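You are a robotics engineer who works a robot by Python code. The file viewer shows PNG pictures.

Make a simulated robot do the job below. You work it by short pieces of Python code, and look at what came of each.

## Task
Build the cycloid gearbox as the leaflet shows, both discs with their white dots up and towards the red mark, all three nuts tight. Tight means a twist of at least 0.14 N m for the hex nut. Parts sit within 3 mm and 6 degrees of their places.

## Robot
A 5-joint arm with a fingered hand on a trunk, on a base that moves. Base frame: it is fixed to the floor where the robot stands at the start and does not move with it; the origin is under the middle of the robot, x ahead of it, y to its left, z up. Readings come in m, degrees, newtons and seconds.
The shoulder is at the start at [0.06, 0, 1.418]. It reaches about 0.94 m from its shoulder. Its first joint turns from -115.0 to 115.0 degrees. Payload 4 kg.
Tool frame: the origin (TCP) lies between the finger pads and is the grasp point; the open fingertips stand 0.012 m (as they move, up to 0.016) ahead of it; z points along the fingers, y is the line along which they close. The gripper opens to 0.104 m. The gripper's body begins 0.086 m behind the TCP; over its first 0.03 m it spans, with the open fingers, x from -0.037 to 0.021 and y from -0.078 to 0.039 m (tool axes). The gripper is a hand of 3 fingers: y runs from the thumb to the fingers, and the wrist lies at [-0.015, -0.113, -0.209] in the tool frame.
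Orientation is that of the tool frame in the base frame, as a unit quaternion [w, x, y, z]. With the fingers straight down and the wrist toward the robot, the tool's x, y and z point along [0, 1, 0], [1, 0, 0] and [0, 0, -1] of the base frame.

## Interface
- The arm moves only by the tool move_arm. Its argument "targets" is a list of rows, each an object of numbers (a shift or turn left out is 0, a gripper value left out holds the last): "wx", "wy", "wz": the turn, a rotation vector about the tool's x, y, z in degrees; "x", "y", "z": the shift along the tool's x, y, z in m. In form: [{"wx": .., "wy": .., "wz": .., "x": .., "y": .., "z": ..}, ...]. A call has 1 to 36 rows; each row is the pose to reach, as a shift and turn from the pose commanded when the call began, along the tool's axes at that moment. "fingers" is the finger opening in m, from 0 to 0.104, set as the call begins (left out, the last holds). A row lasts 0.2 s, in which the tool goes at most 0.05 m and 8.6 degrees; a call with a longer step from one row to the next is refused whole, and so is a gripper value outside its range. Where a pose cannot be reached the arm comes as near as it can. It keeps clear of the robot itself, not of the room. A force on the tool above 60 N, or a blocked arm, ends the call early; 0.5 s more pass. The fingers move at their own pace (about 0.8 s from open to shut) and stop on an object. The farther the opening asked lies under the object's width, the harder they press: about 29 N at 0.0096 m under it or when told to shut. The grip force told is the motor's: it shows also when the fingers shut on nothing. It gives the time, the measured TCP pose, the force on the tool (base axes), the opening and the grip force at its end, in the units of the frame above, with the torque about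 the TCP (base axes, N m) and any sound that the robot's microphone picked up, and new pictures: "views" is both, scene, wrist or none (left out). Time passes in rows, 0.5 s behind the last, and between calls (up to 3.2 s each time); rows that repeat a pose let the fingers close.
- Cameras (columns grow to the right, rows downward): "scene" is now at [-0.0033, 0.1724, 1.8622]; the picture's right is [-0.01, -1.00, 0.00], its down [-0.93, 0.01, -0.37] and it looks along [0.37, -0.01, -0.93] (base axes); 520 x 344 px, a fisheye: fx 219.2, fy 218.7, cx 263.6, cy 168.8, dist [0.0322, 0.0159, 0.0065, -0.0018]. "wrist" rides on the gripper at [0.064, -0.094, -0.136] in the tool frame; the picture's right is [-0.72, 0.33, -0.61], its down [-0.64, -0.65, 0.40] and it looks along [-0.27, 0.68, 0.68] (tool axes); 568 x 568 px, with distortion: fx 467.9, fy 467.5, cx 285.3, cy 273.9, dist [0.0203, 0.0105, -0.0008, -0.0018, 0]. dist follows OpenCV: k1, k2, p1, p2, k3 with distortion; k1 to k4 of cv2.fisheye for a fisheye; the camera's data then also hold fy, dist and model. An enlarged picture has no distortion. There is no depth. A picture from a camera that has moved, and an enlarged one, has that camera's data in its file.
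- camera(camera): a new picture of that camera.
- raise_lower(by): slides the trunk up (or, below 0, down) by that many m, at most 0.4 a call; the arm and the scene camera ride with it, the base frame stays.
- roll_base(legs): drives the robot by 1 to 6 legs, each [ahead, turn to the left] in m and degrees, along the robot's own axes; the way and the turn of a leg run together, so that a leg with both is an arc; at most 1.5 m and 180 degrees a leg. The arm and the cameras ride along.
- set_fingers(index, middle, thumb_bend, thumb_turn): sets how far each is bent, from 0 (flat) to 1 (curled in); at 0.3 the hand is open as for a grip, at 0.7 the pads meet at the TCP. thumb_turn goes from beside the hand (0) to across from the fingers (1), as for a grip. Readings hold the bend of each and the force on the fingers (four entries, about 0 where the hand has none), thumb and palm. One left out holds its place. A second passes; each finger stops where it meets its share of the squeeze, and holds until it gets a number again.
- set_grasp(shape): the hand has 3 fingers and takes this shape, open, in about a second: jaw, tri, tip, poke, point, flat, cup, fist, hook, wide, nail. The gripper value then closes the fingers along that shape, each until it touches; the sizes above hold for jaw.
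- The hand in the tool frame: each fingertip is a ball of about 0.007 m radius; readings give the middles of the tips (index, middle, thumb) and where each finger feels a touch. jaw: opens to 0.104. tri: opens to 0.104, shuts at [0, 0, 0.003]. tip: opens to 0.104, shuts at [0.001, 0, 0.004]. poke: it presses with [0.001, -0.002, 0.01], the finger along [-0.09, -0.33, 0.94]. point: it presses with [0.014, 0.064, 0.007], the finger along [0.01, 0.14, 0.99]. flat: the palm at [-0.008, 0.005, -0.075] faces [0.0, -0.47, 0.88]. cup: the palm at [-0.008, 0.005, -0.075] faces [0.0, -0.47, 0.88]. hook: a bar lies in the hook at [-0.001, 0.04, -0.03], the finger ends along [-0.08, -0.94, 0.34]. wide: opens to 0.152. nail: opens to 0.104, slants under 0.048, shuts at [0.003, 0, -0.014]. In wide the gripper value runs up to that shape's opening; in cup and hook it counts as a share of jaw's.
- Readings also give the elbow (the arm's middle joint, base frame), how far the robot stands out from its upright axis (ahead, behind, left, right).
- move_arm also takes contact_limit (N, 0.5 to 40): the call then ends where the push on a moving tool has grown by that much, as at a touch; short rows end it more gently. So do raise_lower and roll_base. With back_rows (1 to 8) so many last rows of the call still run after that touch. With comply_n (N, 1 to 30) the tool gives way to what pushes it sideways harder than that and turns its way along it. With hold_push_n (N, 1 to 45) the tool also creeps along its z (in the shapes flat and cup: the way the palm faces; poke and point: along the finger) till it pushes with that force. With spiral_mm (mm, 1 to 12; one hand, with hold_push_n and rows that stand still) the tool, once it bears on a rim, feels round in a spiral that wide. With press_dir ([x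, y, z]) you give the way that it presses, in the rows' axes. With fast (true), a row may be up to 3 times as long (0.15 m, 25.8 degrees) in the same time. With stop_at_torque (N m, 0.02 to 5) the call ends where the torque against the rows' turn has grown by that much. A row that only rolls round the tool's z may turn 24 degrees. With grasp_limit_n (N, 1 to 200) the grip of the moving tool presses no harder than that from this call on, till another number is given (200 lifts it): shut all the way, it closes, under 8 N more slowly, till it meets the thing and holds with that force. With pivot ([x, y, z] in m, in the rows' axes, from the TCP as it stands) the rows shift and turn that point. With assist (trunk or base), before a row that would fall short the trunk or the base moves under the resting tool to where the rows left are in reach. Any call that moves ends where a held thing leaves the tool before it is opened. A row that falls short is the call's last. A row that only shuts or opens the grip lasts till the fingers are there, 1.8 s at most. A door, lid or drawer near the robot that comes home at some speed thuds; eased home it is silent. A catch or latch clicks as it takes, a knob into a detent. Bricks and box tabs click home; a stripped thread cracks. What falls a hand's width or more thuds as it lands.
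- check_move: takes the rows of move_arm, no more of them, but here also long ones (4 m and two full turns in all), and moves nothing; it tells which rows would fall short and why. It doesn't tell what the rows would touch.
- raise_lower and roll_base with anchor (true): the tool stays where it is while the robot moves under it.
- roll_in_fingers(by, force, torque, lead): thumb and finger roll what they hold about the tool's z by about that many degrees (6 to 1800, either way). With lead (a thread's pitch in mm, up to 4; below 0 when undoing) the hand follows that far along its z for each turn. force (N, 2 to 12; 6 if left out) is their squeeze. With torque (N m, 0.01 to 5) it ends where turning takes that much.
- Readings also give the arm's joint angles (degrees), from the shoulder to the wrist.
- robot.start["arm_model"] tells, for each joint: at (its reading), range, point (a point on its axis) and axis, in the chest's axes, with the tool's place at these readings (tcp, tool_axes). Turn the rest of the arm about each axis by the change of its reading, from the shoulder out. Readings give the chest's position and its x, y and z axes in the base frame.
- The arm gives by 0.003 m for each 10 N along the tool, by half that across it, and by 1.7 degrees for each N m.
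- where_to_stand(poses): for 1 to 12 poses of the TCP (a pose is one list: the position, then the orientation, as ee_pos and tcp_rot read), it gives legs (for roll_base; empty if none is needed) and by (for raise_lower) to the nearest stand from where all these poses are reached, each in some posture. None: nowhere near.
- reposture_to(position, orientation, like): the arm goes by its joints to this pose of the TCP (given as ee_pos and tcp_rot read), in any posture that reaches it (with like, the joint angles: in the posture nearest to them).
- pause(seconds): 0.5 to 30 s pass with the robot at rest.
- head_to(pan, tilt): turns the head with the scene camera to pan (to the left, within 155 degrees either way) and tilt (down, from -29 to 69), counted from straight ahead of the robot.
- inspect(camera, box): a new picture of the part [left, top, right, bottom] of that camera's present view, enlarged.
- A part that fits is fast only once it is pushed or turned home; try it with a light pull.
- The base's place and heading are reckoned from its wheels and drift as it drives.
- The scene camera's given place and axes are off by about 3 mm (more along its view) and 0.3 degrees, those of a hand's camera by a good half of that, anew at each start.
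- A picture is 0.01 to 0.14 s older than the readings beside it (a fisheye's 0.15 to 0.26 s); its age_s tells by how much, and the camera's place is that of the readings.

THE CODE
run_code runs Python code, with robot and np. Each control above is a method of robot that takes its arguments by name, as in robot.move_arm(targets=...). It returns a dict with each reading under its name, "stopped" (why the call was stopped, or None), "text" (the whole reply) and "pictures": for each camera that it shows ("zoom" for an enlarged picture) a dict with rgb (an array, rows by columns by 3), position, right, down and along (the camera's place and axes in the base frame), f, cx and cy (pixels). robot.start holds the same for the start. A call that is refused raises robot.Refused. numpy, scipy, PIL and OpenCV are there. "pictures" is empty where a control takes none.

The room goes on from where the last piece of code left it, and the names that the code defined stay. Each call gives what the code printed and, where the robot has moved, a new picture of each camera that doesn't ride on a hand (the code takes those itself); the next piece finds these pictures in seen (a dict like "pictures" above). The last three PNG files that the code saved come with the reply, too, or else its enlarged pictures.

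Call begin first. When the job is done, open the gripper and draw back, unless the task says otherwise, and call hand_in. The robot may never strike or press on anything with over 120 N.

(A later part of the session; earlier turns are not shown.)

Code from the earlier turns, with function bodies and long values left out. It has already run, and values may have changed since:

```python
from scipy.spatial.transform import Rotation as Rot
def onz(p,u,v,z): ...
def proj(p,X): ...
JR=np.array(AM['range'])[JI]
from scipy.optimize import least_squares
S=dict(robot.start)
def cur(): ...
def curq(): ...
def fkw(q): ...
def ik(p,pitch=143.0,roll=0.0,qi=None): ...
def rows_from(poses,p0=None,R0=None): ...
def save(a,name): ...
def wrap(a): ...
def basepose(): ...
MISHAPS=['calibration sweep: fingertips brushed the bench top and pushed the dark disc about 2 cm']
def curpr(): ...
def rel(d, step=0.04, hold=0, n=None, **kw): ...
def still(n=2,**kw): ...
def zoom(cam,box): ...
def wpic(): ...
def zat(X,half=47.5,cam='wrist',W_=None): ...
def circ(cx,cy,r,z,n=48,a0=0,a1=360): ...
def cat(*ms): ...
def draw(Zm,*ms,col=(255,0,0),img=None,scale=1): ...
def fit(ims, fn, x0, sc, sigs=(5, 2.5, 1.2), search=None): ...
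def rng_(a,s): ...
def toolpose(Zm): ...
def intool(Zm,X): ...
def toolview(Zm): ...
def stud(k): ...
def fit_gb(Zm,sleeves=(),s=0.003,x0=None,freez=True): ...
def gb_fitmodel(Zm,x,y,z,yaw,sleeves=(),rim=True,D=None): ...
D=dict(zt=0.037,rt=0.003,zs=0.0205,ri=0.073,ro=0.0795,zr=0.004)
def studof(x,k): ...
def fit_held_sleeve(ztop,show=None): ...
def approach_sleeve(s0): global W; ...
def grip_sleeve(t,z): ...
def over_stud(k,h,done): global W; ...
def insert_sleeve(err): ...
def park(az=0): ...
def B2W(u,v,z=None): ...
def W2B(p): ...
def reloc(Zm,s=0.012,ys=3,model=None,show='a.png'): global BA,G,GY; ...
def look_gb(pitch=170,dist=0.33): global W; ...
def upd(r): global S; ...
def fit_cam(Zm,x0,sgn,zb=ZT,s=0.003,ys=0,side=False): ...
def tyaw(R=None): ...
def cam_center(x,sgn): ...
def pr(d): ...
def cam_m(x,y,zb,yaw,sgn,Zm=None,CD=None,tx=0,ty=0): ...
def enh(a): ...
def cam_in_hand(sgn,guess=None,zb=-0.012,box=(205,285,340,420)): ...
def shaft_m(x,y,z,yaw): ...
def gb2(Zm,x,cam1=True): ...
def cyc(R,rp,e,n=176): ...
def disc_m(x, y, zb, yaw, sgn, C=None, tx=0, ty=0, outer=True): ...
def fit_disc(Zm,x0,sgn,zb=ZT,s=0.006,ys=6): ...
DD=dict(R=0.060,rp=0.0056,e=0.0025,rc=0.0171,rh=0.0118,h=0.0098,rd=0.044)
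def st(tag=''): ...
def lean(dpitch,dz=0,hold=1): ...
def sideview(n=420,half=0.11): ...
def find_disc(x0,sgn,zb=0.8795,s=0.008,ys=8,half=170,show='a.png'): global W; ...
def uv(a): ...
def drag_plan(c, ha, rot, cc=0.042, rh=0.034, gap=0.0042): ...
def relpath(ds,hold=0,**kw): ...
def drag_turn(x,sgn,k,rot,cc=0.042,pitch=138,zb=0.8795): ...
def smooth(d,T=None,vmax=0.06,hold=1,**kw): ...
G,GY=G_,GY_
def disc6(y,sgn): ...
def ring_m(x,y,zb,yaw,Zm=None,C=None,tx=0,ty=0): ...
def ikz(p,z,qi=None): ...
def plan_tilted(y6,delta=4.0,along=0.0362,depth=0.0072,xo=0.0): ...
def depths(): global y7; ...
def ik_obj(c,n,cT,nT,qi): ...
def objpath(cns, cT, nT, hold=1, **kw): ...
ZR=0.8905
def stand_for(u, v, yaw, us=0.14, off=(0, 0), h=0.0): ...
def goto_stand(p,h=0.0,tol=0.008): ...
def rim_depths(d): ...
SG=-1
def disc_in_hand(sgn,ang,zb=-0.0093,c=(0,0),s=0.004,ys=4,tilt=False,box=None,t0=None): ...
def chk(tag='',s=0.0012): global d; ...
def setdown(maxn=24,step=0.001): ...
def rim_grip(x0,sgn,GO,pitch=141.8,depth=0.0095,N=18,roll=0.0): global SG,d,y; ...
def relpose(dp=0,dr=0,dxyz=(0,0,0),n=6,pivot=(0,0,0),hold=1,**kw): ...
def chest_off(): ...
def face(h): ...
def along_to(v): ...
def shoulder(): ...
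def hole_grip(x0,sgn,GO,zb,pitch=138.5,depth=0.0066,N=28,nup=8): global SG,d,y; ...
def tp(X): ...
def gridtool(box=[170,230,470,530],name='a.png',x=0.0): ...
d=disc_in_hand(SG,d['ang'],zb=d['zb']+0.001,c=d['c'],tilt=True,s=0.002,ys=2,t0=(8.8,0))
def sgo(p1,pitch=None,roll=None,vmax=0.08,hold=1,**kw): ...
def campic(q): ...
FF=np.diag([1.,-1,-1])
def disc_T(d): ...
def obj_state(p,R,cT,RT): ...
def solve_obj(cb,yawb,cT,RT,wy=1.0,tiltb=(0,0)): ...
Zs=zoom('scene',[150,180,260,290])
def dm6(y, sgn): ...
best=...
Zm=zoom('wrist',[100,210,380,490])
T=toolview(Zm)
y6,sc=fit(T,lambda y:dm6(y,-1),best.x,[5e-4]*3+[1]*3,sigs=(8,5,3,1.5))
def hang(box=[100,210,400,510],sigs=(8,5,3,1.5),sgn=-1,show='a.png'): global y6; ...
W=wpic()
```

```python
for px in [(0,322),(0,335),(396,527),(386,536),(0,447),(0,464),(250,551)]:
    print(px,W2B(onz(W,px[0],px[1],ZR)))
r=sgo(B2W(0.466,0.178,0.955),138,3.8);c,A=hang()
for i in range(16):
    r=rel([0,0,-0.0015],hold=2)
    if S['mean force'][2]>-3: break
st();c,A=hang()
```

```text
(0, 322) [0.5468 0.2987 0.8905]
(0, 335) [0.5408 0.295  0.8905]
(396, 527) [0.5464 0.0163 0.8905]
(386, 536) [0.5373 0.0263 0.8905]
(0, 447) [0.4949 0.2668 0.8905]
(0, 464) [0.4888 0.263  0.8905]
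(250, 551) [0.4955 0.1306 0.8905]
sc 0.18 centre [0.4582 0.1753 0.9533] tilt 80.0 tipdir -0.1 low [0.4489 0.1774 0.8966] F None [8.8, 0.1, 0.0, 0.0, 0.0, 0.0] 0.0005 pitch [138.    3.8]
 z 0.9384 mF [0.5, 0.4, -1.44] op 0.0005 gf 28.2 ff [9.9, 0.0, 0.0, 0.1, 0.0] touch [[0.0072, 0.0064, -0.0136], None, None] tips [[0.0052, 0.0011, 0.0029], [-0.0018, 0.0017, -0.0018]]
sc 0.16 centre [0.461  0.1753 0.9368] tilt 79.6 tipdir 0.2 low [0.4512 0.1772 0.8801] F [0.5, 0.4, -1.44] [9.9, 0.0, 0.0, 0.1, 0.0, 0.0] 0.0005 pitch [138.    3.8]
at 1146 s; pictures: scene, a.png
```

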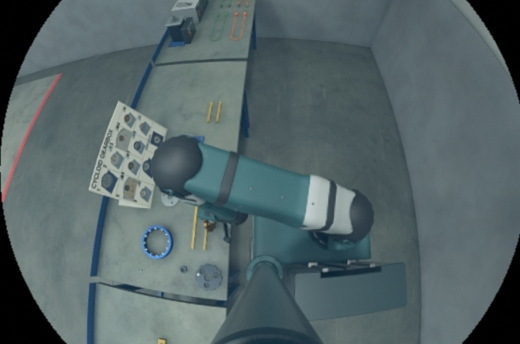

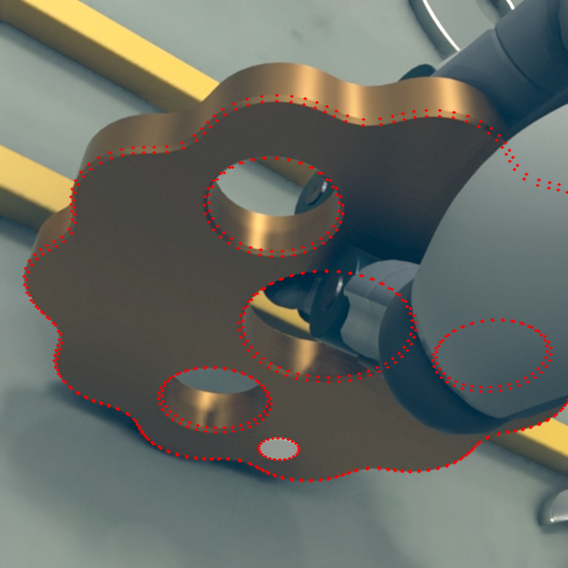

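```python
for op in (0.010,0.018,0.026,0.034,0.042,0.05,0.058):
    still(3,fingers=op);print(op,S['opening'],S['finger forces'],S['touch'],S['mean force'])
W=wpic();save(enh(W['rgb']),'b.png')
p,R=cur();print([np.round(W2B(p+R@np.array(f)),4) for f in S['fingertips']])
```

```text
0.01 0.0079 [0.4, 0.1, 0.0, 0.1, 0.0, 0.0] [[0.0085, 0.0189, -0.0499], None, None] [0.6, 0.21, -0.69]
0.018 0.0193 [0.5, 0.4, 0.1, 0.0, 0.1, 0.0] [[0.0052, 0.0265, -0.0406], [-0.0128, 0.0315, -0.046], None] [0.71, -0.14, 0.58]
0.026 0.0278 [0.5, 0.4, 0.0, 0.1, 0.1, 0.0] [[0.005, 0.0285, -0.041], [-0.0111, 0.0338, -0.045], None] [0.58, 0.29, 0.06]
0.034 0.0357 [0.6, 0.4, 0.0, 0.0, 0.0, 0.1] [[0.004, 0.0309, -0.0413], [-0.0114, 0.0358, -0.0452], None] [0.83, 0.72, 0.39]
0.042 0.0438 [0.8, 0.4, 0.0, 0.1, 0.0, 0.0] [[0.0043, 0.0347, -0.0395], [-0.0096, 0.0393, -0.0432], None] [0.42, 0.5, -0.32]
0.05 0.0506 [1.1, 0.1, 0.0, 0.1, 0.0, 0.0] [[0.0047, 0.0354, -0.0415], None, None] [0.37, 0.82, 0.11]
0.058 0.0572 [1.1, 0.0, 0.0, 0.1, 0.0, 0.1] [[0.004, 0.0372, -0.0396], None, None] [0.73, 1.03, -0.13]
[array([0.5041, 0.1755, 0.9376]), array([0.4994, 0.1589, 0.938 ]), array([0.4316, 0.1852, 0.9317])]
at 1155 s; pictures: scene, b.png
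```

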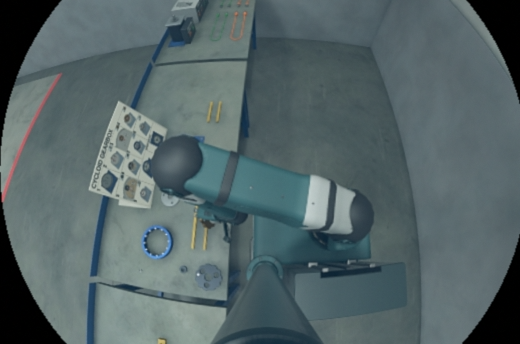

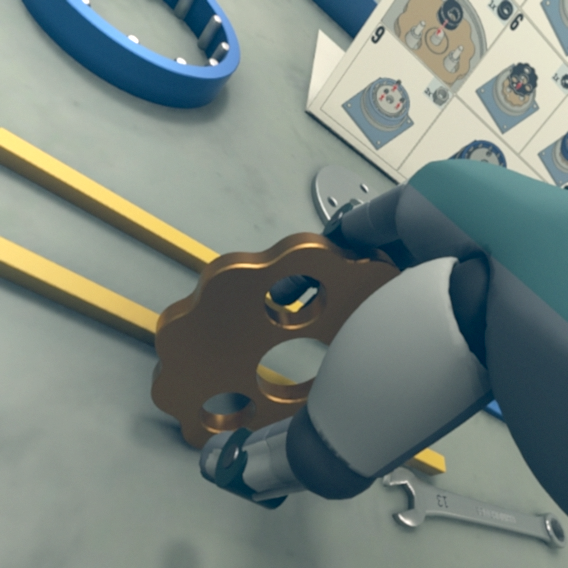

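```python
def tip_to(k,ub,vb,z,pitch,roll=None,n=14,**kw):
    f=np.array(S['fingertips'][k]);p,R=cur();X=p+R@f;pi,ro=curpr()
    return relpose(dp=pitch-pi,dr=0 if roll is None else roll-ro,dxyz=B2W(ub,vb,z)-X,n=n,pivot=f,**kw)
ims=[]
for (u_,z_,pt) in [(0.53,0.929,147),(0.552,0.912,155)]:
    r=tip_to(0,u_,0.178,z_,pt,roll=5,contact_limit=8);still(2);print(S['opening'],S['finger forces'],S['touch'],S['mean force'])
    W=wpic();ims.append(enh(W['rgb']))
    if r['stopped']: break
save(np.hstack(ims),'b.png')
p,R=cur();print([np.round(W2B(p+R@np.array(f)),4) for f in S['fingertips']])
```

```text
Traceback (most recent call last):
  File "code159", line 6, in <module>
    r=tip_to(0,u_,0.178,z_,pt,roll=5,contact_limit=8);still(2);print(S['opening'],S['finger forces'],S['touch'],S['mean force'])
                                                                                                     ~^^^^^^^^^
KeyError: 'touch'
at 1159 s; pictures: scene
```

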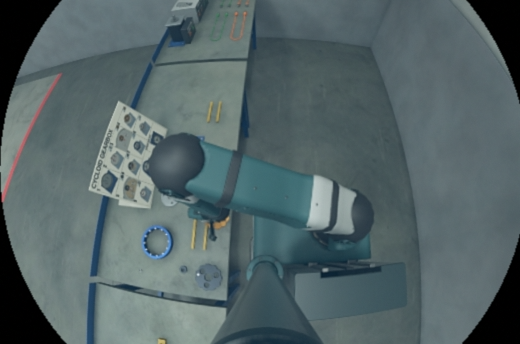

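```python
print(r['text'][:900])
W=wpic();save(enh(W['rgb']),'a.png')
Zs=zoom('scene',[170,180,260,270]);save(enh(Zs['rgb']),'b.png')
```

```text
clock: 1158.5
ee_pos: [0.3566, 0.3449, 0.9343]
tcp_rot: [-0.039, 0.641, 0.767, -0.01]
wrist_force: [0.3, -0.3, -0.5]
torque: [0.02, -0.02, 0.0]
opening: 0.057
grasp_force: 0.1
shape: jaw
bend: [0.48, 0.47, 0.49, 1.0]
finger forces: [0.0, 0.0, 0.0, 0.0, 0.0, 0.0]
fingertips: [[0.0068, 0.0361, 0.0039], [-0.0111, 0.036, 0.0031], [0.0, -0.0362, 0.0038]]
joint angles: [-79.8, 58.4, 0.0, 125.4, 0.0, -37.2, 4.9]
elbow: [0.2486, 0.2992, 1.5066]
joints allow a turn about the tool's z of: [0.0, 0.0]
trunk travel left (down, up): [-0.873, 0.117]
robot x, y, heading: [-0.0718, 0.2791, -65.7]
stands out: [0.286, 0.286, 0.487, 0.326]
chest position: [-0.0741, 0.2787, 1.3592]
chest axes: [[0.4115, -0.9114, 0.0], [0.9114, 0.4115, -0.0002], [0.0002, 0.0001, 1.0]]
head pan, tilt: [0.0, 68.1]
at 1159 s; pictures: a.png, b.png
```

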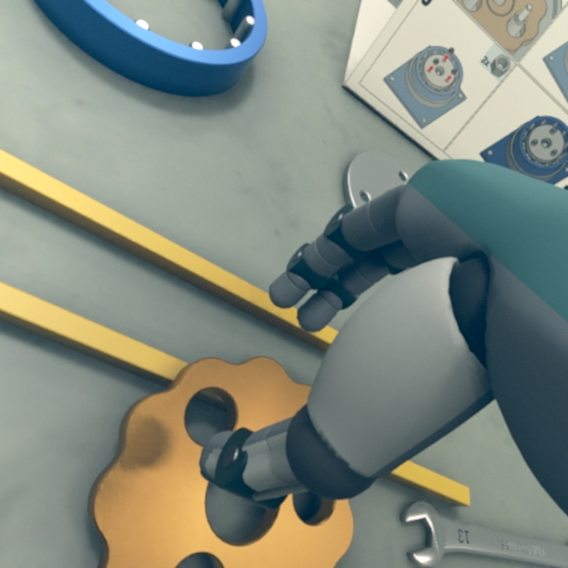

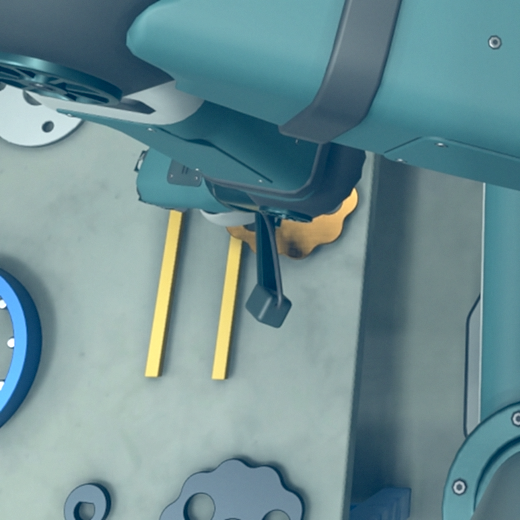

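```python
MISHAPS.append('while being laid down, the orange disc slid off the fingers and flopped onto the near rail/bench')
r=rel([0,0,0.03]);r=sgo(B2W(0.44,0.15,0.985),150,0)
W=wpic();save(enh(W['rgb']),'b.png')
```

```text
at 1161 s; pictures: scene, b.png
```

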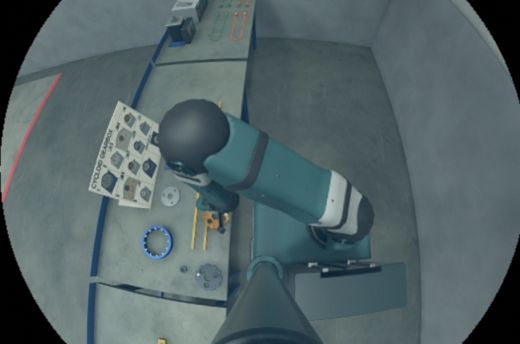

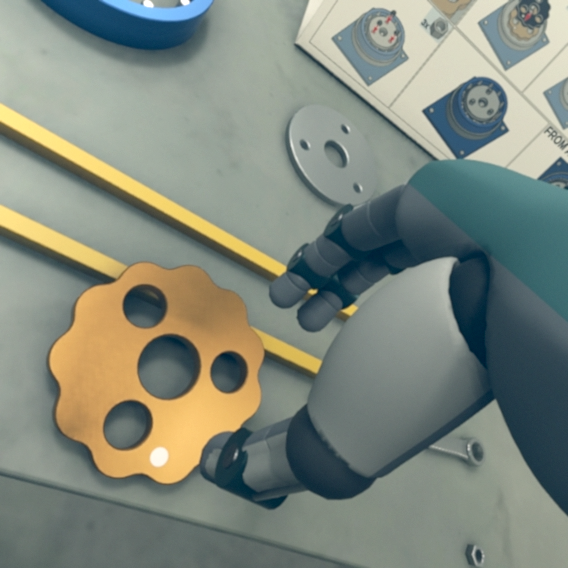

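```python
def fit6(Zm,y0,sgn,sigs=(6,3.5,2,1.2),search=None,show='a.png'):
    y,sc=fit(Zm,lambda y:disc6(y,sgn),y0,[5e-4]*3+[0.015]*3,sigs=sigs,search=search)
    A=Rot.from_rotvec(y[3:]).as_matrix();n=A[:,2]
    print('sc %.2f'%sc,'top centre',W2B(y[:3]),'dot %.1f'%wrap(np.degrees(np.arctan2(A[1,0],A[0,0]))-GY),'tilt(u,v)',np.round(np.degrees([n[:2]@uv(GY),n[:2]@uv(GY+90)]),1))
    if show: save(draw(Zm,disc6(y,sgn),img=enh(Zm['rgb'])),show)
    return y,sc
c=onz(W,168,366,0.896);dt=onz(W,160,457,0.892);a=np.degrees(np.arctan2(*(dt-c)[[1,0]]));print(W2B(c),a-GY)
R0=Rot.from_rotvec(np.r_[uv(GY+90),0]*np.radians(-7))*Rot.from_euler('z',a,degrees=True)
Zm=zoom('wrist',[30,240,290,500]);yd,sc=fit6(Zm,np.r_[c,R0.as_rotvec()],-1)
for px in [(0,103),(0,116),(0,206),(0,222),(100,498)]: print(W2B(onz(W,px[0],px[1],ZR if px[1]<400 else 0.88)))
```

```text
[0.4536 0.1604 0.896 ] -162.3759205874676
sc 0.33 top centre [0.454  0.1592 0.8957] dot -163.7 tilt(u,v) [-8.3  0. ]
[0.5497 0.2901 0.8905]
[0.5426 0.2867 0.8905]
[0.4969 0.2643 0.8905]
[0.4893 0.2605 0.8905]
[0.3888 0.1643 0.88  ]
at 1161 s; pictures: a.png
```

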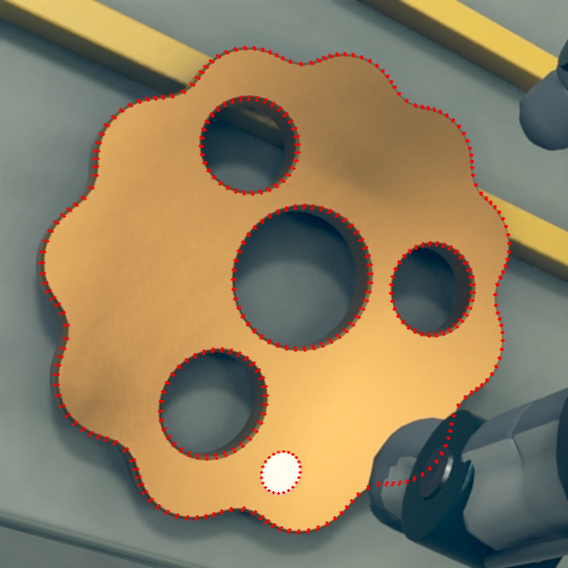

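```python
def plan_hook(yd,Dt,Df,along=0.0358,xo=0.0,back=0.0):
    A=Rot.from_rotvec(yd[3:]).as_matrix();n=A[:,2];c=yd[:3]+n*back
    tipsT=np.array([[0.006,0.022,0.0038],[-0.011,0.022,0.0038],[0,-0.025,0.003]])
    def f(q):
        P,R=fkw(q);X=tipsT@R.T+P;dep=-(X-c)@n;yv=R[:,1]-n*(R[:,1]@n);yv/=np.linalg.norm(yv);xv=np.cross(n,yv)
        m=P+R@[0,0,0.0035]-c
        return np.r_[dep-[Df,Df,Dt],m@yv-along,m@xv-xo]*1000
    s=least_squares(f,curq(),xtol=1e-12,ftol=1e-12);q=s.x;P,R=fkw(q);yv=R[:,1]-n*(R[:,1]@n)
    return q,P,R,wrap(-np.degrees(np.arctan2(yv@A[:,1],yv@A[:,0]))),np.abs(s.fun).max()
def tip_depths(yd,pose=None):
    p,R=pose or cur();n=Rot.from_rotvec(yd[3:]).as_matrix()[:,2]
    return np.round([-(p+R@np.array(f)-yd[:3])@n*1000 for f in S['fingertips']],1)
def d_from(yd,pose):
    p,R=pose;A=FF@R.T@Rot.from_rotvec(yd[3:]).as_matrix();c=FF@R.T@(yd[:3]-p);n=A[:,2]
    ax=np.cross([0,0,1],n);s=np.linalg.norm(ax);rv=ax/s*np.arcsin(s) if s>1e-9 else np.zeros(3)
    B=Rot.from_rotvec(rv).as_matrix().T@A
    return dict(c=np.array([c[0],-c[1]]),zb=c[2]-DD['h'],ang=wrap(np.degrees(np.arctan2(B[1,0],B[0,0]))+90),tilt=np.degrees(rv[:2]))
def hook_approach(sgn,Dt,Df,op=0.044,along=0.0358,xo=0.0):
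    global yd,d,SG
    SG=sgn;still(4,fingers=op)
    q,P,R,ang,e=plan_hook(yd,Dt,Df,along,xo,back=0.028);print('plan',q,q[1:4].sum(),'ang',ang,e)
    sgo(P,q[1:4].sum(),q[4])
    Zm=zoom('wrist',[0,200,368,568]);yd,sc=fit6(Zm,yd,sgn,search=[rng_(0.004,0.001)]*2);assert sc>0.12
    pt,Rt=toolpose(Zm);p0,_=cur()
    q,P,R,ang,e=plan_hook(yd,Dt,Df,along,xo,back=0.014);sgo(p0+P-pt,q[1:4].sum(),q[4],vmax=0.03)
    n=Rot.from_rotvec(yd[3:]).as_matrix()[:,2]
    r=rel(-n*0.014,step=0.0015,contact_limit=3.5);st('in')
    d=d_from(yd,cur());chk('pre',s=0.002)
    p,R=cur();print([np.round(W2B(p+R@np.array(f)),4) for f in S['fingertips']]);save(d['im'],'a.png')
hook_approach(-1,8.3,2.0)
```

```text
plan [-87.7115 163.7296  12.3061 -17.9502 -19.4765] 158.08556430806692 ang 179.77244998152798 7859.652747481211
STOP stopped in row 12: the force on the tool passed its limit at 65 N (the readings are from after the stop); the commanded pose is now the measured one
sc 0.14 top centre [0.4552 0.1602 0.8946] dot -162.5 tilt(u,v) [-8.4 -2.8]
STOP stopped in row 6: the force on the tool passed its limit at 62 N (the readings are from after the stop); the commanded pose is now the measured one
STOP stopped in row 2: the force on the tool changed by as much as was asked; the commanded pose now lies on the row's line, as far along as the tool got
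in z 0.9105 mF None op 0.0454 gf 0.0 ff [0.1, 0.0, 0.0, 0.1, 0.0] touch None tips [[0.0061, 0.0299, 0.0034], [-0.0001, -0.0311, 0.0039]]
pre 0.9105 None 0.0454 [0.1, 0.0, 0.0, 0.1, 0.0, 0.0] disc c [10.08 38.8 ] ang -155.88 sc 0.18 zb -22.75 tilt [-7.71 -4.97]
   depths [-11.0, -12.0, -19.2]
[array([0.4454, 0.1574, 0.9066]), array([0.443 , 0.1404, 0.9074]), array([0.3842, 0.1602, 0.9067])]
at 1169 s; hardest force stop 65 N; pictures: scene, a.png
```

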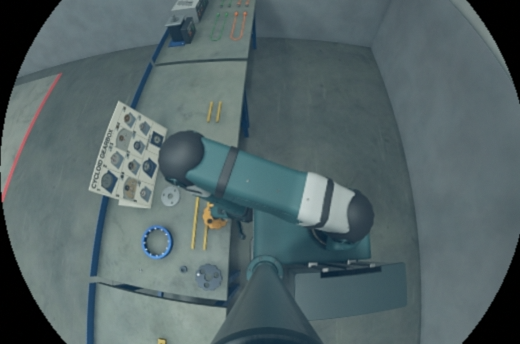

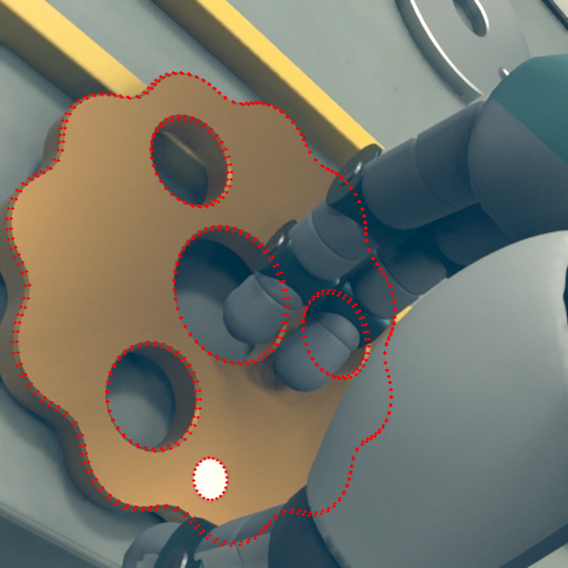

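```python
MISHAPS.append('a planning bug pressed the fingers onto the orange disc twice (force stops at 65 N and 62 N)')
r=rel([0,0,0.04]);print(r['text'][-300:])
def plan_hook(yd,Dt,Df,along=0.0358,xo=0.0,back=0.0):
    A=Rot.from_rotvec(yd[3:]).as_matrix();n=A[:,2];c=yd[:3]+n*back
    tipsT=np.array([[0.006,0.022,0.0038],[-0.011,0.022,0.0038],[0,-0.025,0.003]])
    def f(q):
        P,R=fkw(q);X=tipsT@R.T+P;dep=-(X-c)@n;yv=R[:,1]-n*(R[:,1]@n);yv/=np.linalg.norm(yv);xv=np.cross(n,yv)
        m=P+R@[0,0,0.0035]-c
        return np.r_[dep*1000-[Df,Df,Dt],(m@yv-along)*1000,(m@xv-xo)*1000]
    q0,_=ik(c+np.r_[uv(tyaw()),0]*along,135,0)
    s=least_squares(f,q0,xtol=1e-12,ftol=1e-12);q=s.x;P,R=fkw(q);yv=R[:,1]-n*(R[:,1]@n)
    assert np.abs(s.fun).max()<0.05 and np.all(q>=JR[:,0]) and np.all(q<=JR[:,1]),(q,s.fun)
    return q,P,R,wrap(-np.degrees(np.arctan2(yv@A[:,1],yv@A[:,0]))),np.abs(s.fun).max()
def sgo(p1,pitch=None,roll=None,vmax=0.08,hold=1,zmin=0.889,**kw):
    p0,_=cur();pi,ro=curpr();pitch=pi if pitch is None else pitch;roll=ro if roll is None else roll
    dd=np.array(p1)-p0;assert p1[2]>=zmin and np.linalg.norm(dd)<0.5,p1
    q,ok=ik(np.array(p1),pitch,roll);assert ok,q
    n=int(np.clip(np.ceil(max(1.6*np.linalg.norm(dd)/vmax/0.2,abs(pitch-pi)/1.5,abs(roll-ro)/3)),4,35))
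    r=relpose(dp=pitch-pi,dr=roll-ro,dxyz=dd,n=n,hold=hold,**kw)
    if r['stopped'] and 'contact_limit' not in kw: raise Exception('stopped')
    return r
r=sgo(B2W(0.45,0.15,0.975),145,0)
W=wpic();Zm=zat(yd[:3],150);yd,sc=fit6(Zm,yd,-1,search=[rng_(0.004,0.001)]*2)
q,P,R,ang,e=plan_hook(yd,8.3,2.0);print(q,q[1:4].sum(),W2B(P),ang,e)
```

```text
p): [-0.873, 0.117]
robot x, y, heading: [-0.0718, 0.2791, -65.7]
stands out: [0.286, 0.286, 0.407, 0.326]
chest position: [-0.0739, 0.2793, 1.3604]
chest axes: [[0.4115, -0.9114, 0.0], [0.9114, 0.4115, -0.0003], [0.0003, 0.0001, 1.0]]
head pan, tilt: [0.0, 68.1]
stops so far: 2, the hardest at 65 N
sc 0.32 top centre [0.4533 0.1588 0.8963] dot -163.7 tilt(u,v) [-8.1  0.1]
[-75.8255  74.6743 124.7456 -73.0213   2.2744] 126.3986358805708 [0.4874 0.1503 0.8996] -149.8964724198936 1.900701818158268e-13
at 1172 s; pictures: scene, a.png
```

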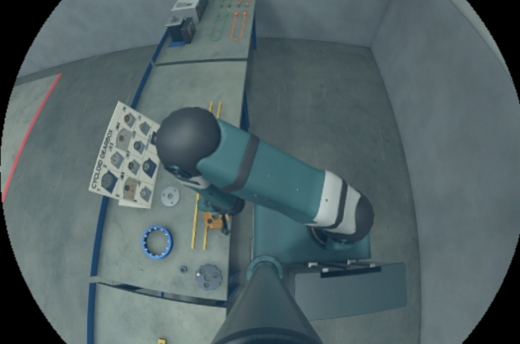

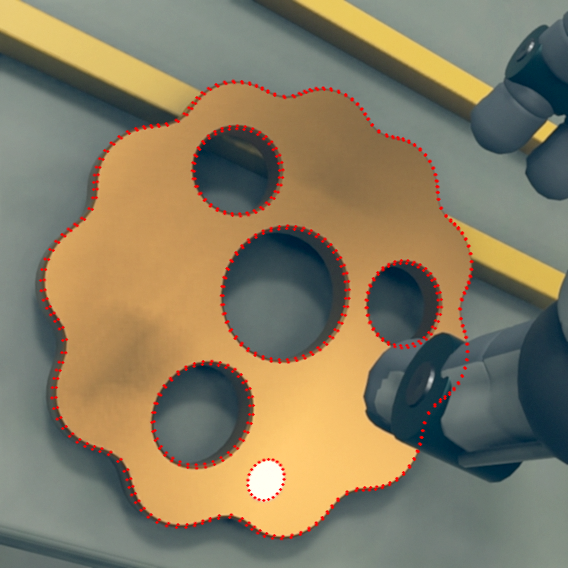

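```python
hook_approach(-1,8.3,2.0)
```

```text
plan [-75.7131  69.8504 129.2674 -72.7159   2.2883] 126.40190123345285 ang -149.77455967365333 8.37108160567368e-14
sc 0.16 top centre [0.4539 0.1594 0.8961] dot -163.9 tilt(u,v) [-7.7 -0.1]
STOP stopped in row 10: the force on the tool changed by as much as was asked; the commanded pose now lies on the row's line, as far along as the tool got
in z 0.901 mF None op 0.0443 gf 0.0 ff [0.0, 0.0, 0.0, 0.0, 1.1] touch [None, None, [0.0028, -0.0313, 0.0102]] tips [[0.0061, 0.0291, 0.0049], [-0.0001, -0.0306, 0.0029]]
pre 0.901 None 0.0443 [0.0, 0.0, 0.0, 0.0, 1.1, 0.1] disc c [ -0.16 -36.88] ang -150.23 sc 0.13 zb -3.65 tilt [ 8.42 -0.18]
   depths [1.3, 0.1, 8.0]
[array([0.5193, 0.1493, 0.9045]), array([0.5146, 0.1331, 0.9051]), array([0.4617, 0.1574, 0.8897])]
at 1179 s; pictures: scene, a.png
```

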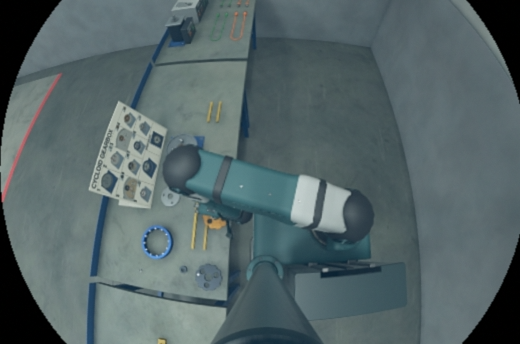

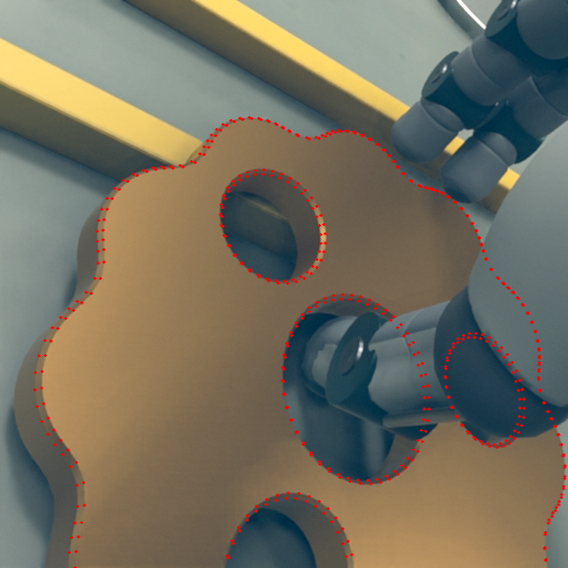

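```python
f=np.array(S['fingertips'][2]);f[0]=0
r=relpose(dp=1.3,n=4,pivot=f,contact_limit=5)
still(14,fingers=0.0,grasp_limit_n=28);st('shut');chk()
for i in range(4):
    r=rel([0,0,0.002],hold=2);chk('up')
    if r['stopped'] or S['opening']<0.015 or rim_depths(d)[2]<3.0: break
save(d['im'],'a.png');st();print(obj_state(*cur(),*disc_T(d)))
```

```text
shut z 0.8996 mF [-0.32, -0.05, -0.02] op 0.0275 gf 27.7 ff [18.6, 9.2, 0.0, 0.1, 27.6] touch [[0.0032, 0.0144, 0.0042], [-0.011, 0.0188, 0.0039], [-0.0009, -0.0214, 0.0031]] tips [[0.0037, 0.0189, 0.0032], [-0.0008, -0.0264, 0.0035]]
 0.8996 [-0.32, -0.05, -0.02] 0.0275 [18.6, 9.2, 0.0, 0.1, 27.6, 0.0] disc c [ -0.09 -35.95] ang -151.03 sc 0.13 zb -3.86 tilt [ 7.17 -0.28]
   depths [2.2, 2.8, 8.2]
up 0.9025 [-0.2, -0.56, -2.88] 0.0271 [17.9, 9.5, 0.1, 0.1, 27.5, 0.0] disc c [ -0.16 -36.33] ang -151.23 sc 0.13 zb -4.52 tilt [6.51 0.56]
   depths [2.1, 3.0, 7.6]
up 0.9032 [-0.24, -0.24, -3.83] 0.0266 [17.8, 9.4, 0.0, 0.0, 27.5, 0.0] disc c [  0.01 -36.64] ang -151.47 sc 0.14 zb -5.09 tilt [5.69 0.5 ]
   depths [2.6, 2.6, 7.2]
up 0.9044 [0.0, -0.46, -4.94] 0.0264 [17.7, 9.4, 0.0, 0.1, 27.1, 0.0] disc c [  0.18 -36.89] ang -151.67 sc 0.14 zb -5.55 tilt [5.01 0.39]
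   depths [2.8, 2.8, 6.8]
up 0.9063 [0.26, -0.12, -5.59] 0.0257 [17.5, 9.0, 0.0, 0.0, 27.1, 0.1] disc c [  1.09 -37.28] ang -152.20 sc 0.14 zb -6.29 tilt [4.03 0.36]
   depths [3.0, 3.0, 5.9]
 z 0.9063 mF [0.26, -0.12, -5.59] op 0.0257 gf 28.8 ff [17.5, 9.0, 0.0, 0.0, 27.1] touch [[0.0046, 0.0147, 0.0039], [-0.0112, 0.0167, 0.0027], [0.0004, -0.0213, 0.0029]] tips [[0.0052, 0.0183, 0.0034], [-0.0004, -0.0271, 0.0031]]
(array([0.4549, 0.1603, 0.8904]), np.float64(-165.75996952694328), array([-11.0155,   1.3284]))
at 1187 s; pictures: scene, a.png
```

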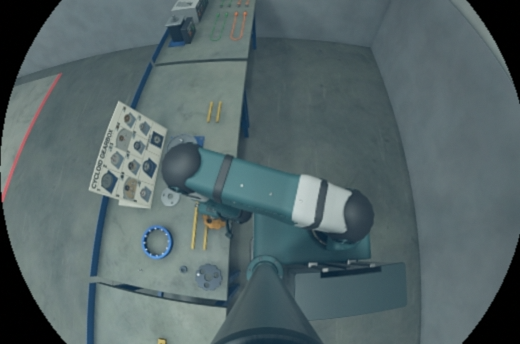

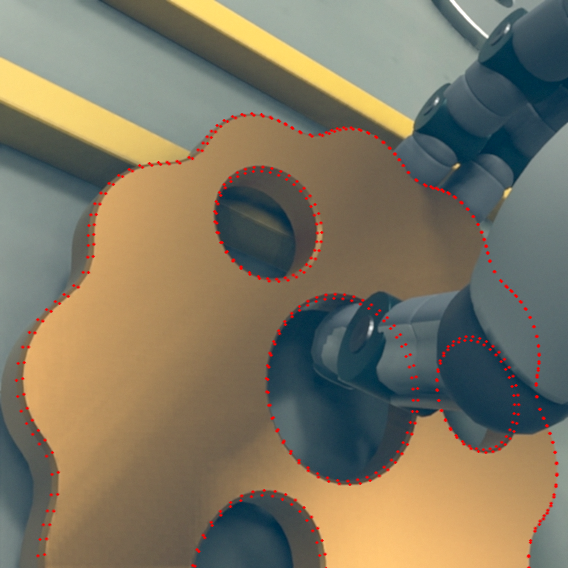

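```python
def obj_go(cb,tiltb=(0,0),vmax=0.03,yawb=0,wy=1e-4,**kw):
    cT,RT=disc_T(d);q,e=solve_obj(np.array(cb,float),yawb,cT,RT,wy,tiltb);assert np.abs(e[:3]).max()<1,e
    P,R=fkw(q);return sgo(P,q[1:4].sum(),q[4],vmax=vmax,**kw)
obj_go([0.456,0.160,0.900],(-2,0),vmax=0.01);chk('level');print(obj_state(*cur(),*disc_T(d)))
assert rim_depths(d)[2]>3
obj_go([0.517,0.150,0.898],(-1,0),vmax=0.04);chk('over');print(obj_state(*cur(),*disc_T(d)))
setdown();chk('down');print(obj_state(*cur(),*disc_T(d)))
still(8,fingers=0.042);st()
d=disc_in_hand(SG,d['ang'],zb=d['zb'],c=d['c'],tilt=True,s=0.002,ys=2,t0=d['tilt']);print(rim_depths(d),obj_state(*cur(),*disc_T(d)));save(d['im'],'a.png')
```

```text
level 0.9129 None 0.0244 [17.9, 8.5, 0.0, 0.1, 25.8, 0.1] disc c [ -1.15 -37.35] ang -145.35 sc 0.13 zb -8.35 tilt [1.16 1.01]
   depths [4.6, 3.4, 3.7]
(array([0.4554, 0.1564, 0.9007]), np.float64(-158.55986904969848), array([-4.5959,  1.2816]))
over 0.9054 None 0.0243 [18.9, 12.1, 0.0, 0.1, 26.8, 0.1] disc c [ -0.14 -37.38] ang -148.07 sc 0.13 zb -9.20 tilt [0.46 1.68]
   depths [3.9, 5.1, 3.0]
(array([0.5191, 0.15  , 0.8949]), np.float64(-161.19288309072783), array([-1.4732,  0.7404]))
down z 0.9008 mF [-1.16, 0.44, -0.49] op 0.0243 gf 28.2 ff [18.9, 11.3, 0.0, 0.0, 27.9] touch [[0.0053, 0.0148, 0.0043], [-0.0113, 0.0179, 0.0043], [-0.001, -0.0207, 0.0026]] tips [[0.0055, 0.0182, 0.0039], [-0.0011, -0.0268, 0.0025]]
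down 0.9008 [-1.16, 0.44, -0.49] 0.0243 [18.9, 11.3, 0.0, 0.0, 27.9, 0.0] disc c [ -0.55 -37.14] ang -147.67 sc 0.12 zb -7.78 tilt [2.   1.34]
   depths [3.8, 4.1, 4.2]
(array([0.5184, 0.1504, 0.8918]), np.float64(-160.78140858464747), array([0.2092, 0.0655]))
 z 0.901 mF [-0.19, -0.14, -0.46] op 0.0425 gf 0.1 ff [0.0, 0.1, 0.0, 0.0, 0.1] touch None tips [[0.0061, 0.028, 0.0041], [-0.0003, -0.0292, 0.0034]]
disc c [ -0.74 -37.22] ang -147.44 sc 0.12 zb -8.27 tilt [1.63 1.26]
[3.6, 3.6, 4.7] (array([0.5181, 0.1499, 0.8915]), np.float64(-160.553253693258), array([-0.1656,  0.0681]))
at 1201 s; pictures: scene, a.png
```

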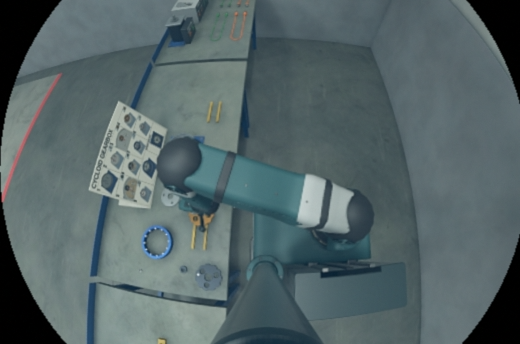

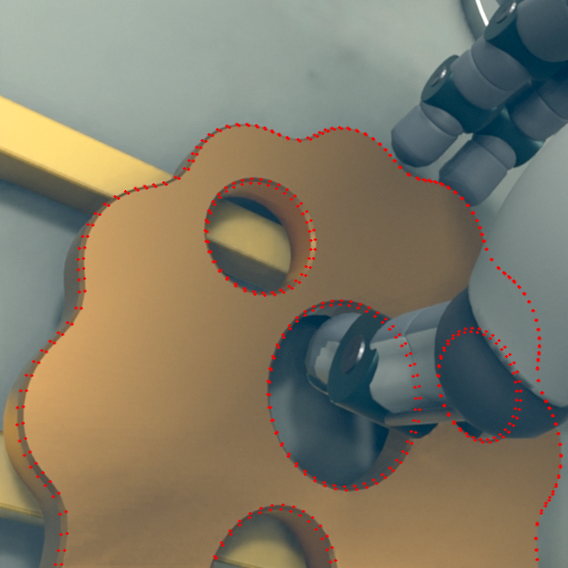

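```python
def yd_from(d,pose=None):
    p,R=pose or cur();cT,RT=disc_T(d);A=R@RT;return np.r_[p+R@cT+A[:,2]*DD['h'],Rot.from_matrix(A).as_rotvec()]
yd=yd_from(d);a=np.degrees(np.arctan2(*Rot.from_rotvec(yd[3:]).as_matrix()[[1,0],0]));yd[3:]=[0,0,np.radians(a)]
q,P,R,ang,e=plan_hook(yd,10.8,1.2,along=0.0365,back=0.0);print(q,q[1:4].sum(),ang,W2B(P))
r=sgo(P+[0,0,0.003],q[1:4].sum(),q[4],vmax=0.01,contact_limit=3.5);st()
r=rel([0,0,-0.003],step=0.001,contact_limit=3.5);st()
d=d_from(yd,cur());chk('pre',s=0.002);print(obj_state(*cur(),*disc_T(d)))
p,R=cur();print([np.round(W2B(p+R@np.array(f)),4) for f in S['fingertips']]);save(d['im'],'a.png')
```

```text
[-76.8238  71.2475 114.7533 -55.7681   0.0026] 130.23262024542942 -149.06832763196988 [0.5531 0.1428 0.899 ]
 z 0.8994 mF None op 0.0426 gf 0.1 ff [0.0, 0.0, 0.0, 0.0, 0.1] touch None tips [[0.0061, 0.028, 0.0041], [-0.0003, -0.0292, 0.0034]]
STOP stopped in row 3: the force on the tool changed by as much as was asked; the commanded pose now lies on the row's line, as far along as the tool got
 z 0.899 mF None op 0.0426 gf 0.1 ff [0.0, 0.0, 0.0, 0.0, 0.8] touch [None, None, [0.0028, -0.0324, 0.0111]] tips [[0.0061, 0.028, 0.0041], [-0.0003, -0.0292, 0.0034]]
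pre 0.899 None 0.0426 [0.0, 0.0, 0.0, 0.0, 0.8, 0.1] disc c [  0.06 -34.47] ang -148.99 sc 0.11 zb 0.48 tilt [13.15  0.25]
   depths [-0.2, -0.6, 12.1]
(array([0.5179, 0.1508, 0.8914]), np.float64(-160.58092452426473), array([0.0326, 0.1239]))
[array([0.5819, 0.1439, 0.9014]), array([0.5787, 0.1275, 0.9018]), array([0.5259, 0.1488, 0.889 ])]
at 1204 s; pictures: scene, a.png
```

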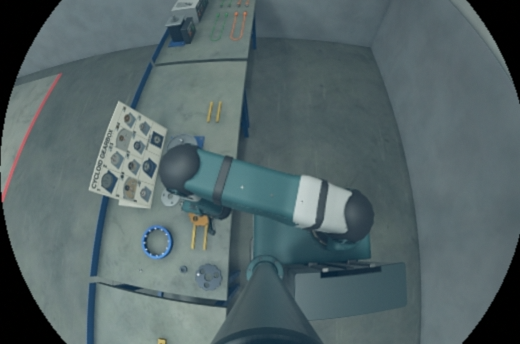

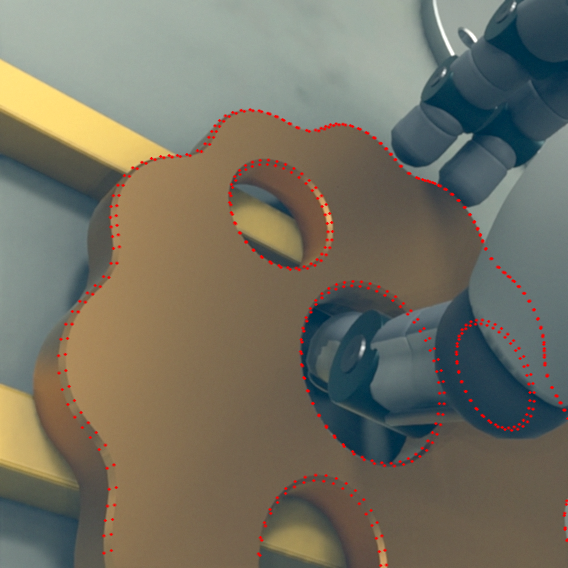

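```python
f=np.array(S['fingertips'][2]);f[0]=0
r=relpose(dp=0.6,n=4,pivot=f,contact_limit=5)
still(14,fingers=0.0,grasp_limit_n=28);st('shut');chk()
for i in range(6):
    r=rel([0,0,0.002],hold=2);chk('up')
    if r['stopped'] or S['opening']<0.015 or rim_depths(d)[2]<3.0: break
save(d['im'],'a.png');st();print(obj_state(*cur(),*disc_T(d)))
```

```text
shut z 0.897 mF [-0.08, 0.24, 0.06] op 0.0279 gf 27.6 ff [16.3, 8.5, 0.0, 0.0, 27.8] touch [[0.008, 0.0152, 0.0033], [-0.0101, 0.0189, 0.0031], [0.0001, -0.0218, 0.0008]] tips [[0.0083, 0.0179, 0.0039], [0.0008, -0.0248, 0.0038]]
 0.897 [-0.08, 0.24, 0.06] 0.0279 [16.3, 8.5, 0.0, 0.0, 27.8, 0.1] disc c [ -0.11 -34.65] ang -147.63 sc 0.10 zb 1.44 tilt [12.65  0.08]
   depths [3.3, 2.9, 12.5]
up 0.8999 [-0.33, -0.25, -2.32] 0.0271 [16.8, 9.6, 0.0, 0.1, 27.3, 0.0] disc c [  0.31 -35.25] ang -149.81 sc 0.11 zb 0.31 tilt [11.11 -0.28]
   depths [2.9, 2.3, 10.2]
up 0.9022 [-0.3, 0.38, -5.97] 0.0272 [16.7, 9.6, 0.0, 0.0, 27.6, 0.1] disc c [  0.75 -35.4 ] ang -150.42 sc 0.11 zb -0.04 tilt [10.67 -0.45]
   depths [3.0, 2.3, 9.9]
up 0.9024 [-0.42, -0.03, -6.13] 0.0272 [16.9, 9.5, 0.0, 0.1, 27.6, 0.1] disc c [  0.83 -35.43] ang -150.52 sc 0.11 zb -0.10 tilt [10.55 -0.43]
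   depths [3.0, 2.4, 9.9]
up 0.9064 [0.21, -0.05, -6.36] 0.0272 [16.8, 10.5, 0.1, 0.0, 28.4, 0.1] disc c [ -0.13 -35.3 ] ang -149.46 sc 0.11 zb 0.22 tilt [10.89 -0.22]
   depths [3.0, 2.4, 10.2]
up 0.9087 [-0.23, 0.33, -6.7] 0.0272 [16.7, 10.6, 0.1, 0.0, 28.4, 0.0] disc c [ -0.15 -35.28] ang -149.46 sc 0.11 zb 0.28 tilt [10.96 -0.23]
   depths [3.0, 2.4, 10.2]
up 0.9108 [-0.12, -0.15, -6.22] 0.0272 [16.8, 10.6, 0.0, 0.0, 28.4, 0.0] disc c [ -0.14 -35.31] ang -149.47 sc 0.11 zb 0.30 tilt [10.95 -0.19]
   depths [3.1, 2.4, 10.2]
 z 0.9108 mF [-0.12, -0.15, -6.22] op 0.0272 gf 27.7 ff [16.8, 10.6, 0.0, 0.0, 28.4] touch [[0.0037, 0.0144, 0.0027], [-0.0099, 0.0189, 0.0031], [0.0002, -0.021, 0.0009]] tips [[0.005, 0.0185, 0.0034], [0.0002, -0.0256, 0.0022]]
(array([0.5175, 0.1528, 0.903 ]), np.float64(-160.7570737702041), array([-1.9531,  0.1635]))
at 1214 s; pictures: scene, a.png
```

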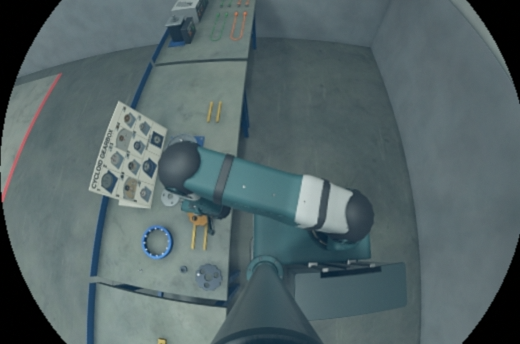

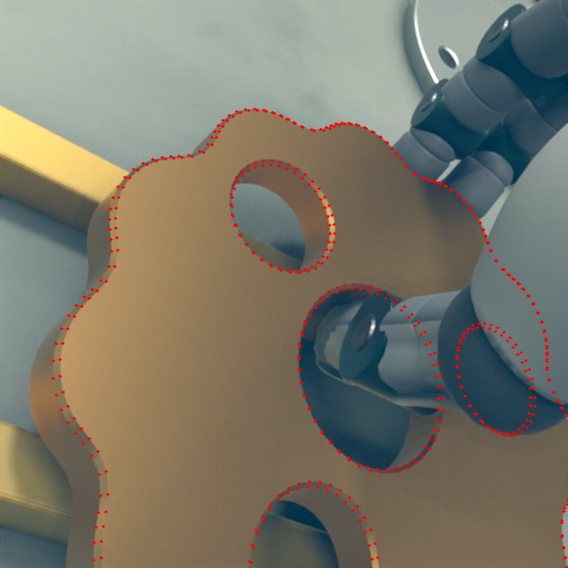

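```python
yw=wrap(180-d['ang']);sp,r_=stand_for(0.6476,-0.1408,yw,shoulder()[0]+0.001,d['c'],basepose()[2]);print(yw,sp,r_,basepose())
along_to(sp[1]);chk('drive')
p0,_=cur();X=B2W(0.527,-0.111,1.0)
# rise first, then swing (one call)
pi,ro=curpr();q,_=ik(p0,pi,ro);R0=fkw(q)[1];ps=[];n=34
for t in np.arange(1,n+1)/n:
    sz=(1-np.cos(np.pi*min(1,t/0.7)))/2;sx=(1-np.cos(np.pi*max(0,(t-0.1)/0.9)))/2
    p=p0+(X-p0)*[sx,sx,sz];q,ok=ik(p,pi+(131-pi)*sz,ro,q);assert ok;ps.append((p,fkw(q)[1]))
r=upd(robot.move_arm(targets=rows_from(ps+[ps[-1]],p0,R0)));print(r['stopped']);chk('view')
W=wpic();Zm=zat(G+[0,0,0.01],140);reloc(Zm,s=0.015)
cT,RT=disc_T(d)
for wy in (0.01,1):
    q,e=solve_obj([0.6476,-0.1408,0.98],180,cT,RT,wy);print(wy,q,q[1:4].sum(),obj_state(*fkw(q),cT,RT))
```

```text
-30.533769460003384 [0.0694 0.2419] 0.6958104995794029 [  0.0709   0.2846 -88.303 ]
base [  0.0715   0.243  -88.303 ] None
drive 0.9106 None 0.0268 [15.8, 10.3, 0.0, 0.0, 28.9, 0.0] disc c [ -1.68 -35.65] ang -146.57 sc 0.10 zb 0.09 tilt [10.5 -0.3]
   depths [3.6, 2.5, 10.9]
None
view 0.9989 None 0.0272 [15.9, 11.4, 0.0, 0.0, 28.5, 0.0] disc c [ -0.   -35.95] ang -148.06 sc 0.12 zb 0.08 tilt [9.98 0.09]
   depths [4.0, 2.3, 11.3]
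reloc [-1.384  -0.5526] -0.44657731931296496 0.14668897999462008
0.01 [-57.5002  67.8677  80.1877 -15.0724   0.1251] 132.9829572286646 (array([ 0.6476, -0.1408,  0.98  ]), np.float64(-178.51094482700117), array([-0.0001, -0.0001]))
1 [-57.3998  67.8732  80.2237 -15.107    1.1422] 132.98988372951513 (array([ 0.6476, -0.1408,  0.98  ]), np.float64(-179.30737514432386), array([-0.3749, -0.6423]))
at 1222 s; pictures: scene, a.png
```

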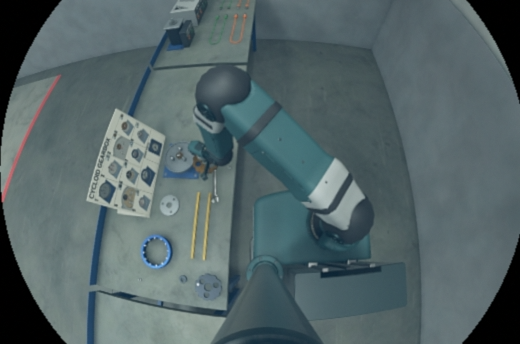

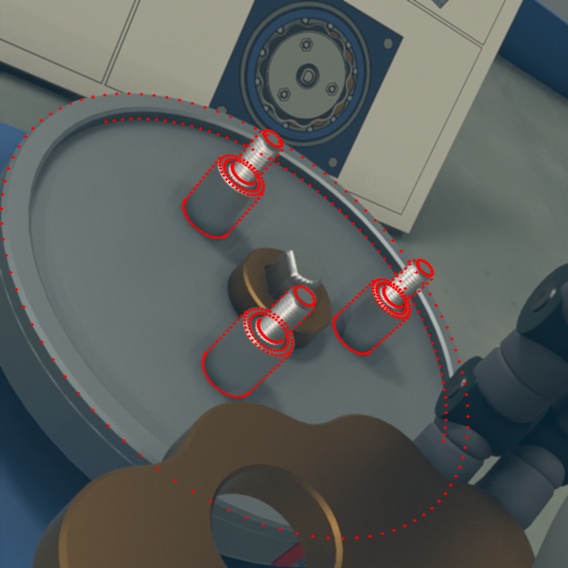

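```python
SEAT=[0.6476,-0.1408]
obj_go([*SEAT,0.984],yawb=180,wy=1,vmax=0.06);chk('over');print(obj_state(*cur(),*disc_T(d)))
assert rim_depths(d)[0]<7
obj_go([*SEAT,0.963],yawb=180,wy=1,vmax=0.015,contact_limit=5);chk('in');print(obj_state(*cur(),*disc_T(d)))
Zm=zoom('wrist',[20,220,368,568]);p,R=toolpose(Zm)
im=draw(Zm,cat(*[circ(*stud(k)[:2],D['rt'],G[2]+D['zt'],24) for k in range(3)]),img=enh(Zm['rgb']));save(im,'a.png')
```

```text
over 0.9914 None 0.0272 [15.5, 11.6, 0.0, 0.2, 28.0, 0.1] disc c [ -0.08 -35.84] ang -148.09 sc 0.12 zb 0.07 tilt [9.81 0.24]
   depths [4.1, 2.5, 11.4]
(array([ 0.6472, -0.1412,  0.9852]), np.float64(-179.62729863432665), array([-0.3842, -0.7061]))
in 0.9683 None 0.0271 [16.5, 10.6, 0.0, 0.1, 29.2, 0.1] disc c [  1.83 -35.37] ang -151.33 sc 0.11 zb 0.46 tilt [10.08  1.22]
   depths [4.3, 2.9, 11.6]
(array([ 0.6489, -0.139 ,  0.9627]), np.float64(177.60543835962335), array([0.5563, 0.2059]))
at 1230 s; pictures: scene, a.png
```

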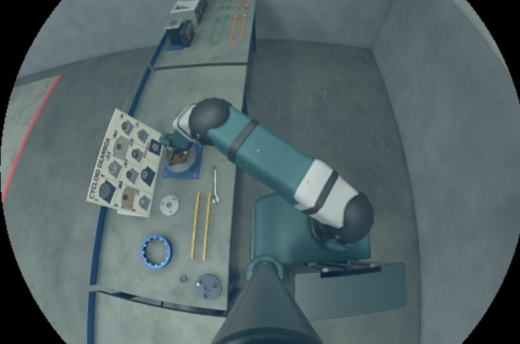

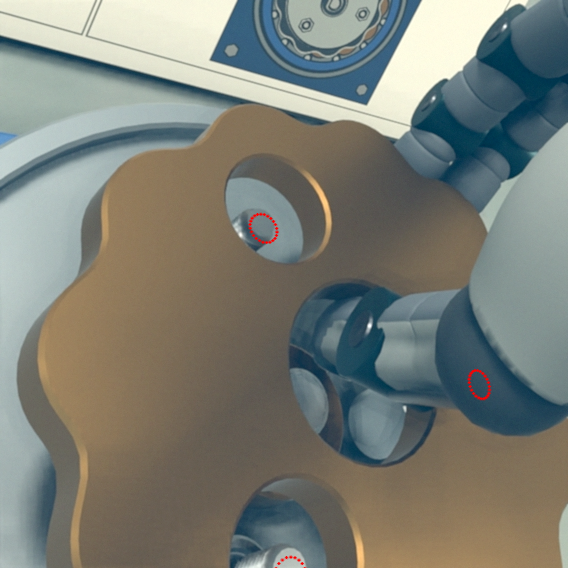

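```python
obj_go([0.6476,-0.1400,0.9605],yawb=180,wy=1,vmax=0.008,contact_limit=4);chk('in');s_=obj_state(*cur(),*disc_T(d));print(s_)
if np.hypot(s_[0][0]-0.6476,s_[0][1]+0.14)>0.0012 or abs(wrap(s_[1]-180))>2:
    obj_go([0.6476,-0.1400,0.9605],yawb=180,wy=1,vmax=0.008,contact_limit=4);chk('in');s_=obj_state(*cur(),*disc_T(d));print(s_)
r=still(8,fingers=0.042);st('released');print([l for l in r['text'].split('\n') if 'sound' in l or 'heard' in l])
Zm=zoom('wrist',[20,220,368,568]);save(enh(Zm['rgb']),'a.png')
```

```text
in 0.9659 None 0.0271 [15.9, 11.1, 0.1, 0.0, 29.1, 0.0] disc c [ -0.56 -35.33] ang -148.79 sc 0.10 zb 0.68 tilt [10.26  1.66]
   depths [4.2, 3.0, 11.1]
(array([ 0.6453, -0.1445,  0.9603]), np.float64(-178.97705924835904), array([1.3965, 1.8179]))
in 0.9677 None 0.0269 [15.6, 10.7, 0.0, 0.1, 28.2, 0.1] disc c [ -0.15 -35.23] ang -147.93 sc 0.10 zb 0.39 tilt [9.91 1.16]
   depths [4.6, 4.2, 11.2]
(array([ 0.647 , -0.1383,  0.9618]), np.float64(-179.61358615467555), array([-0.1882,  0.0159]))
released z 0.9673 mF [0.17, -0.14, -0.87] op 0.0432 gf 0.1 ff [0.0, 0.0, 0.0, 0.1, 0.2] touch None tips [[0.0056, 0.027, 0.0041], [0.0, -0.0282, 0.0019]]
[]
at 1235 s; pictures: scene, a.png
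```

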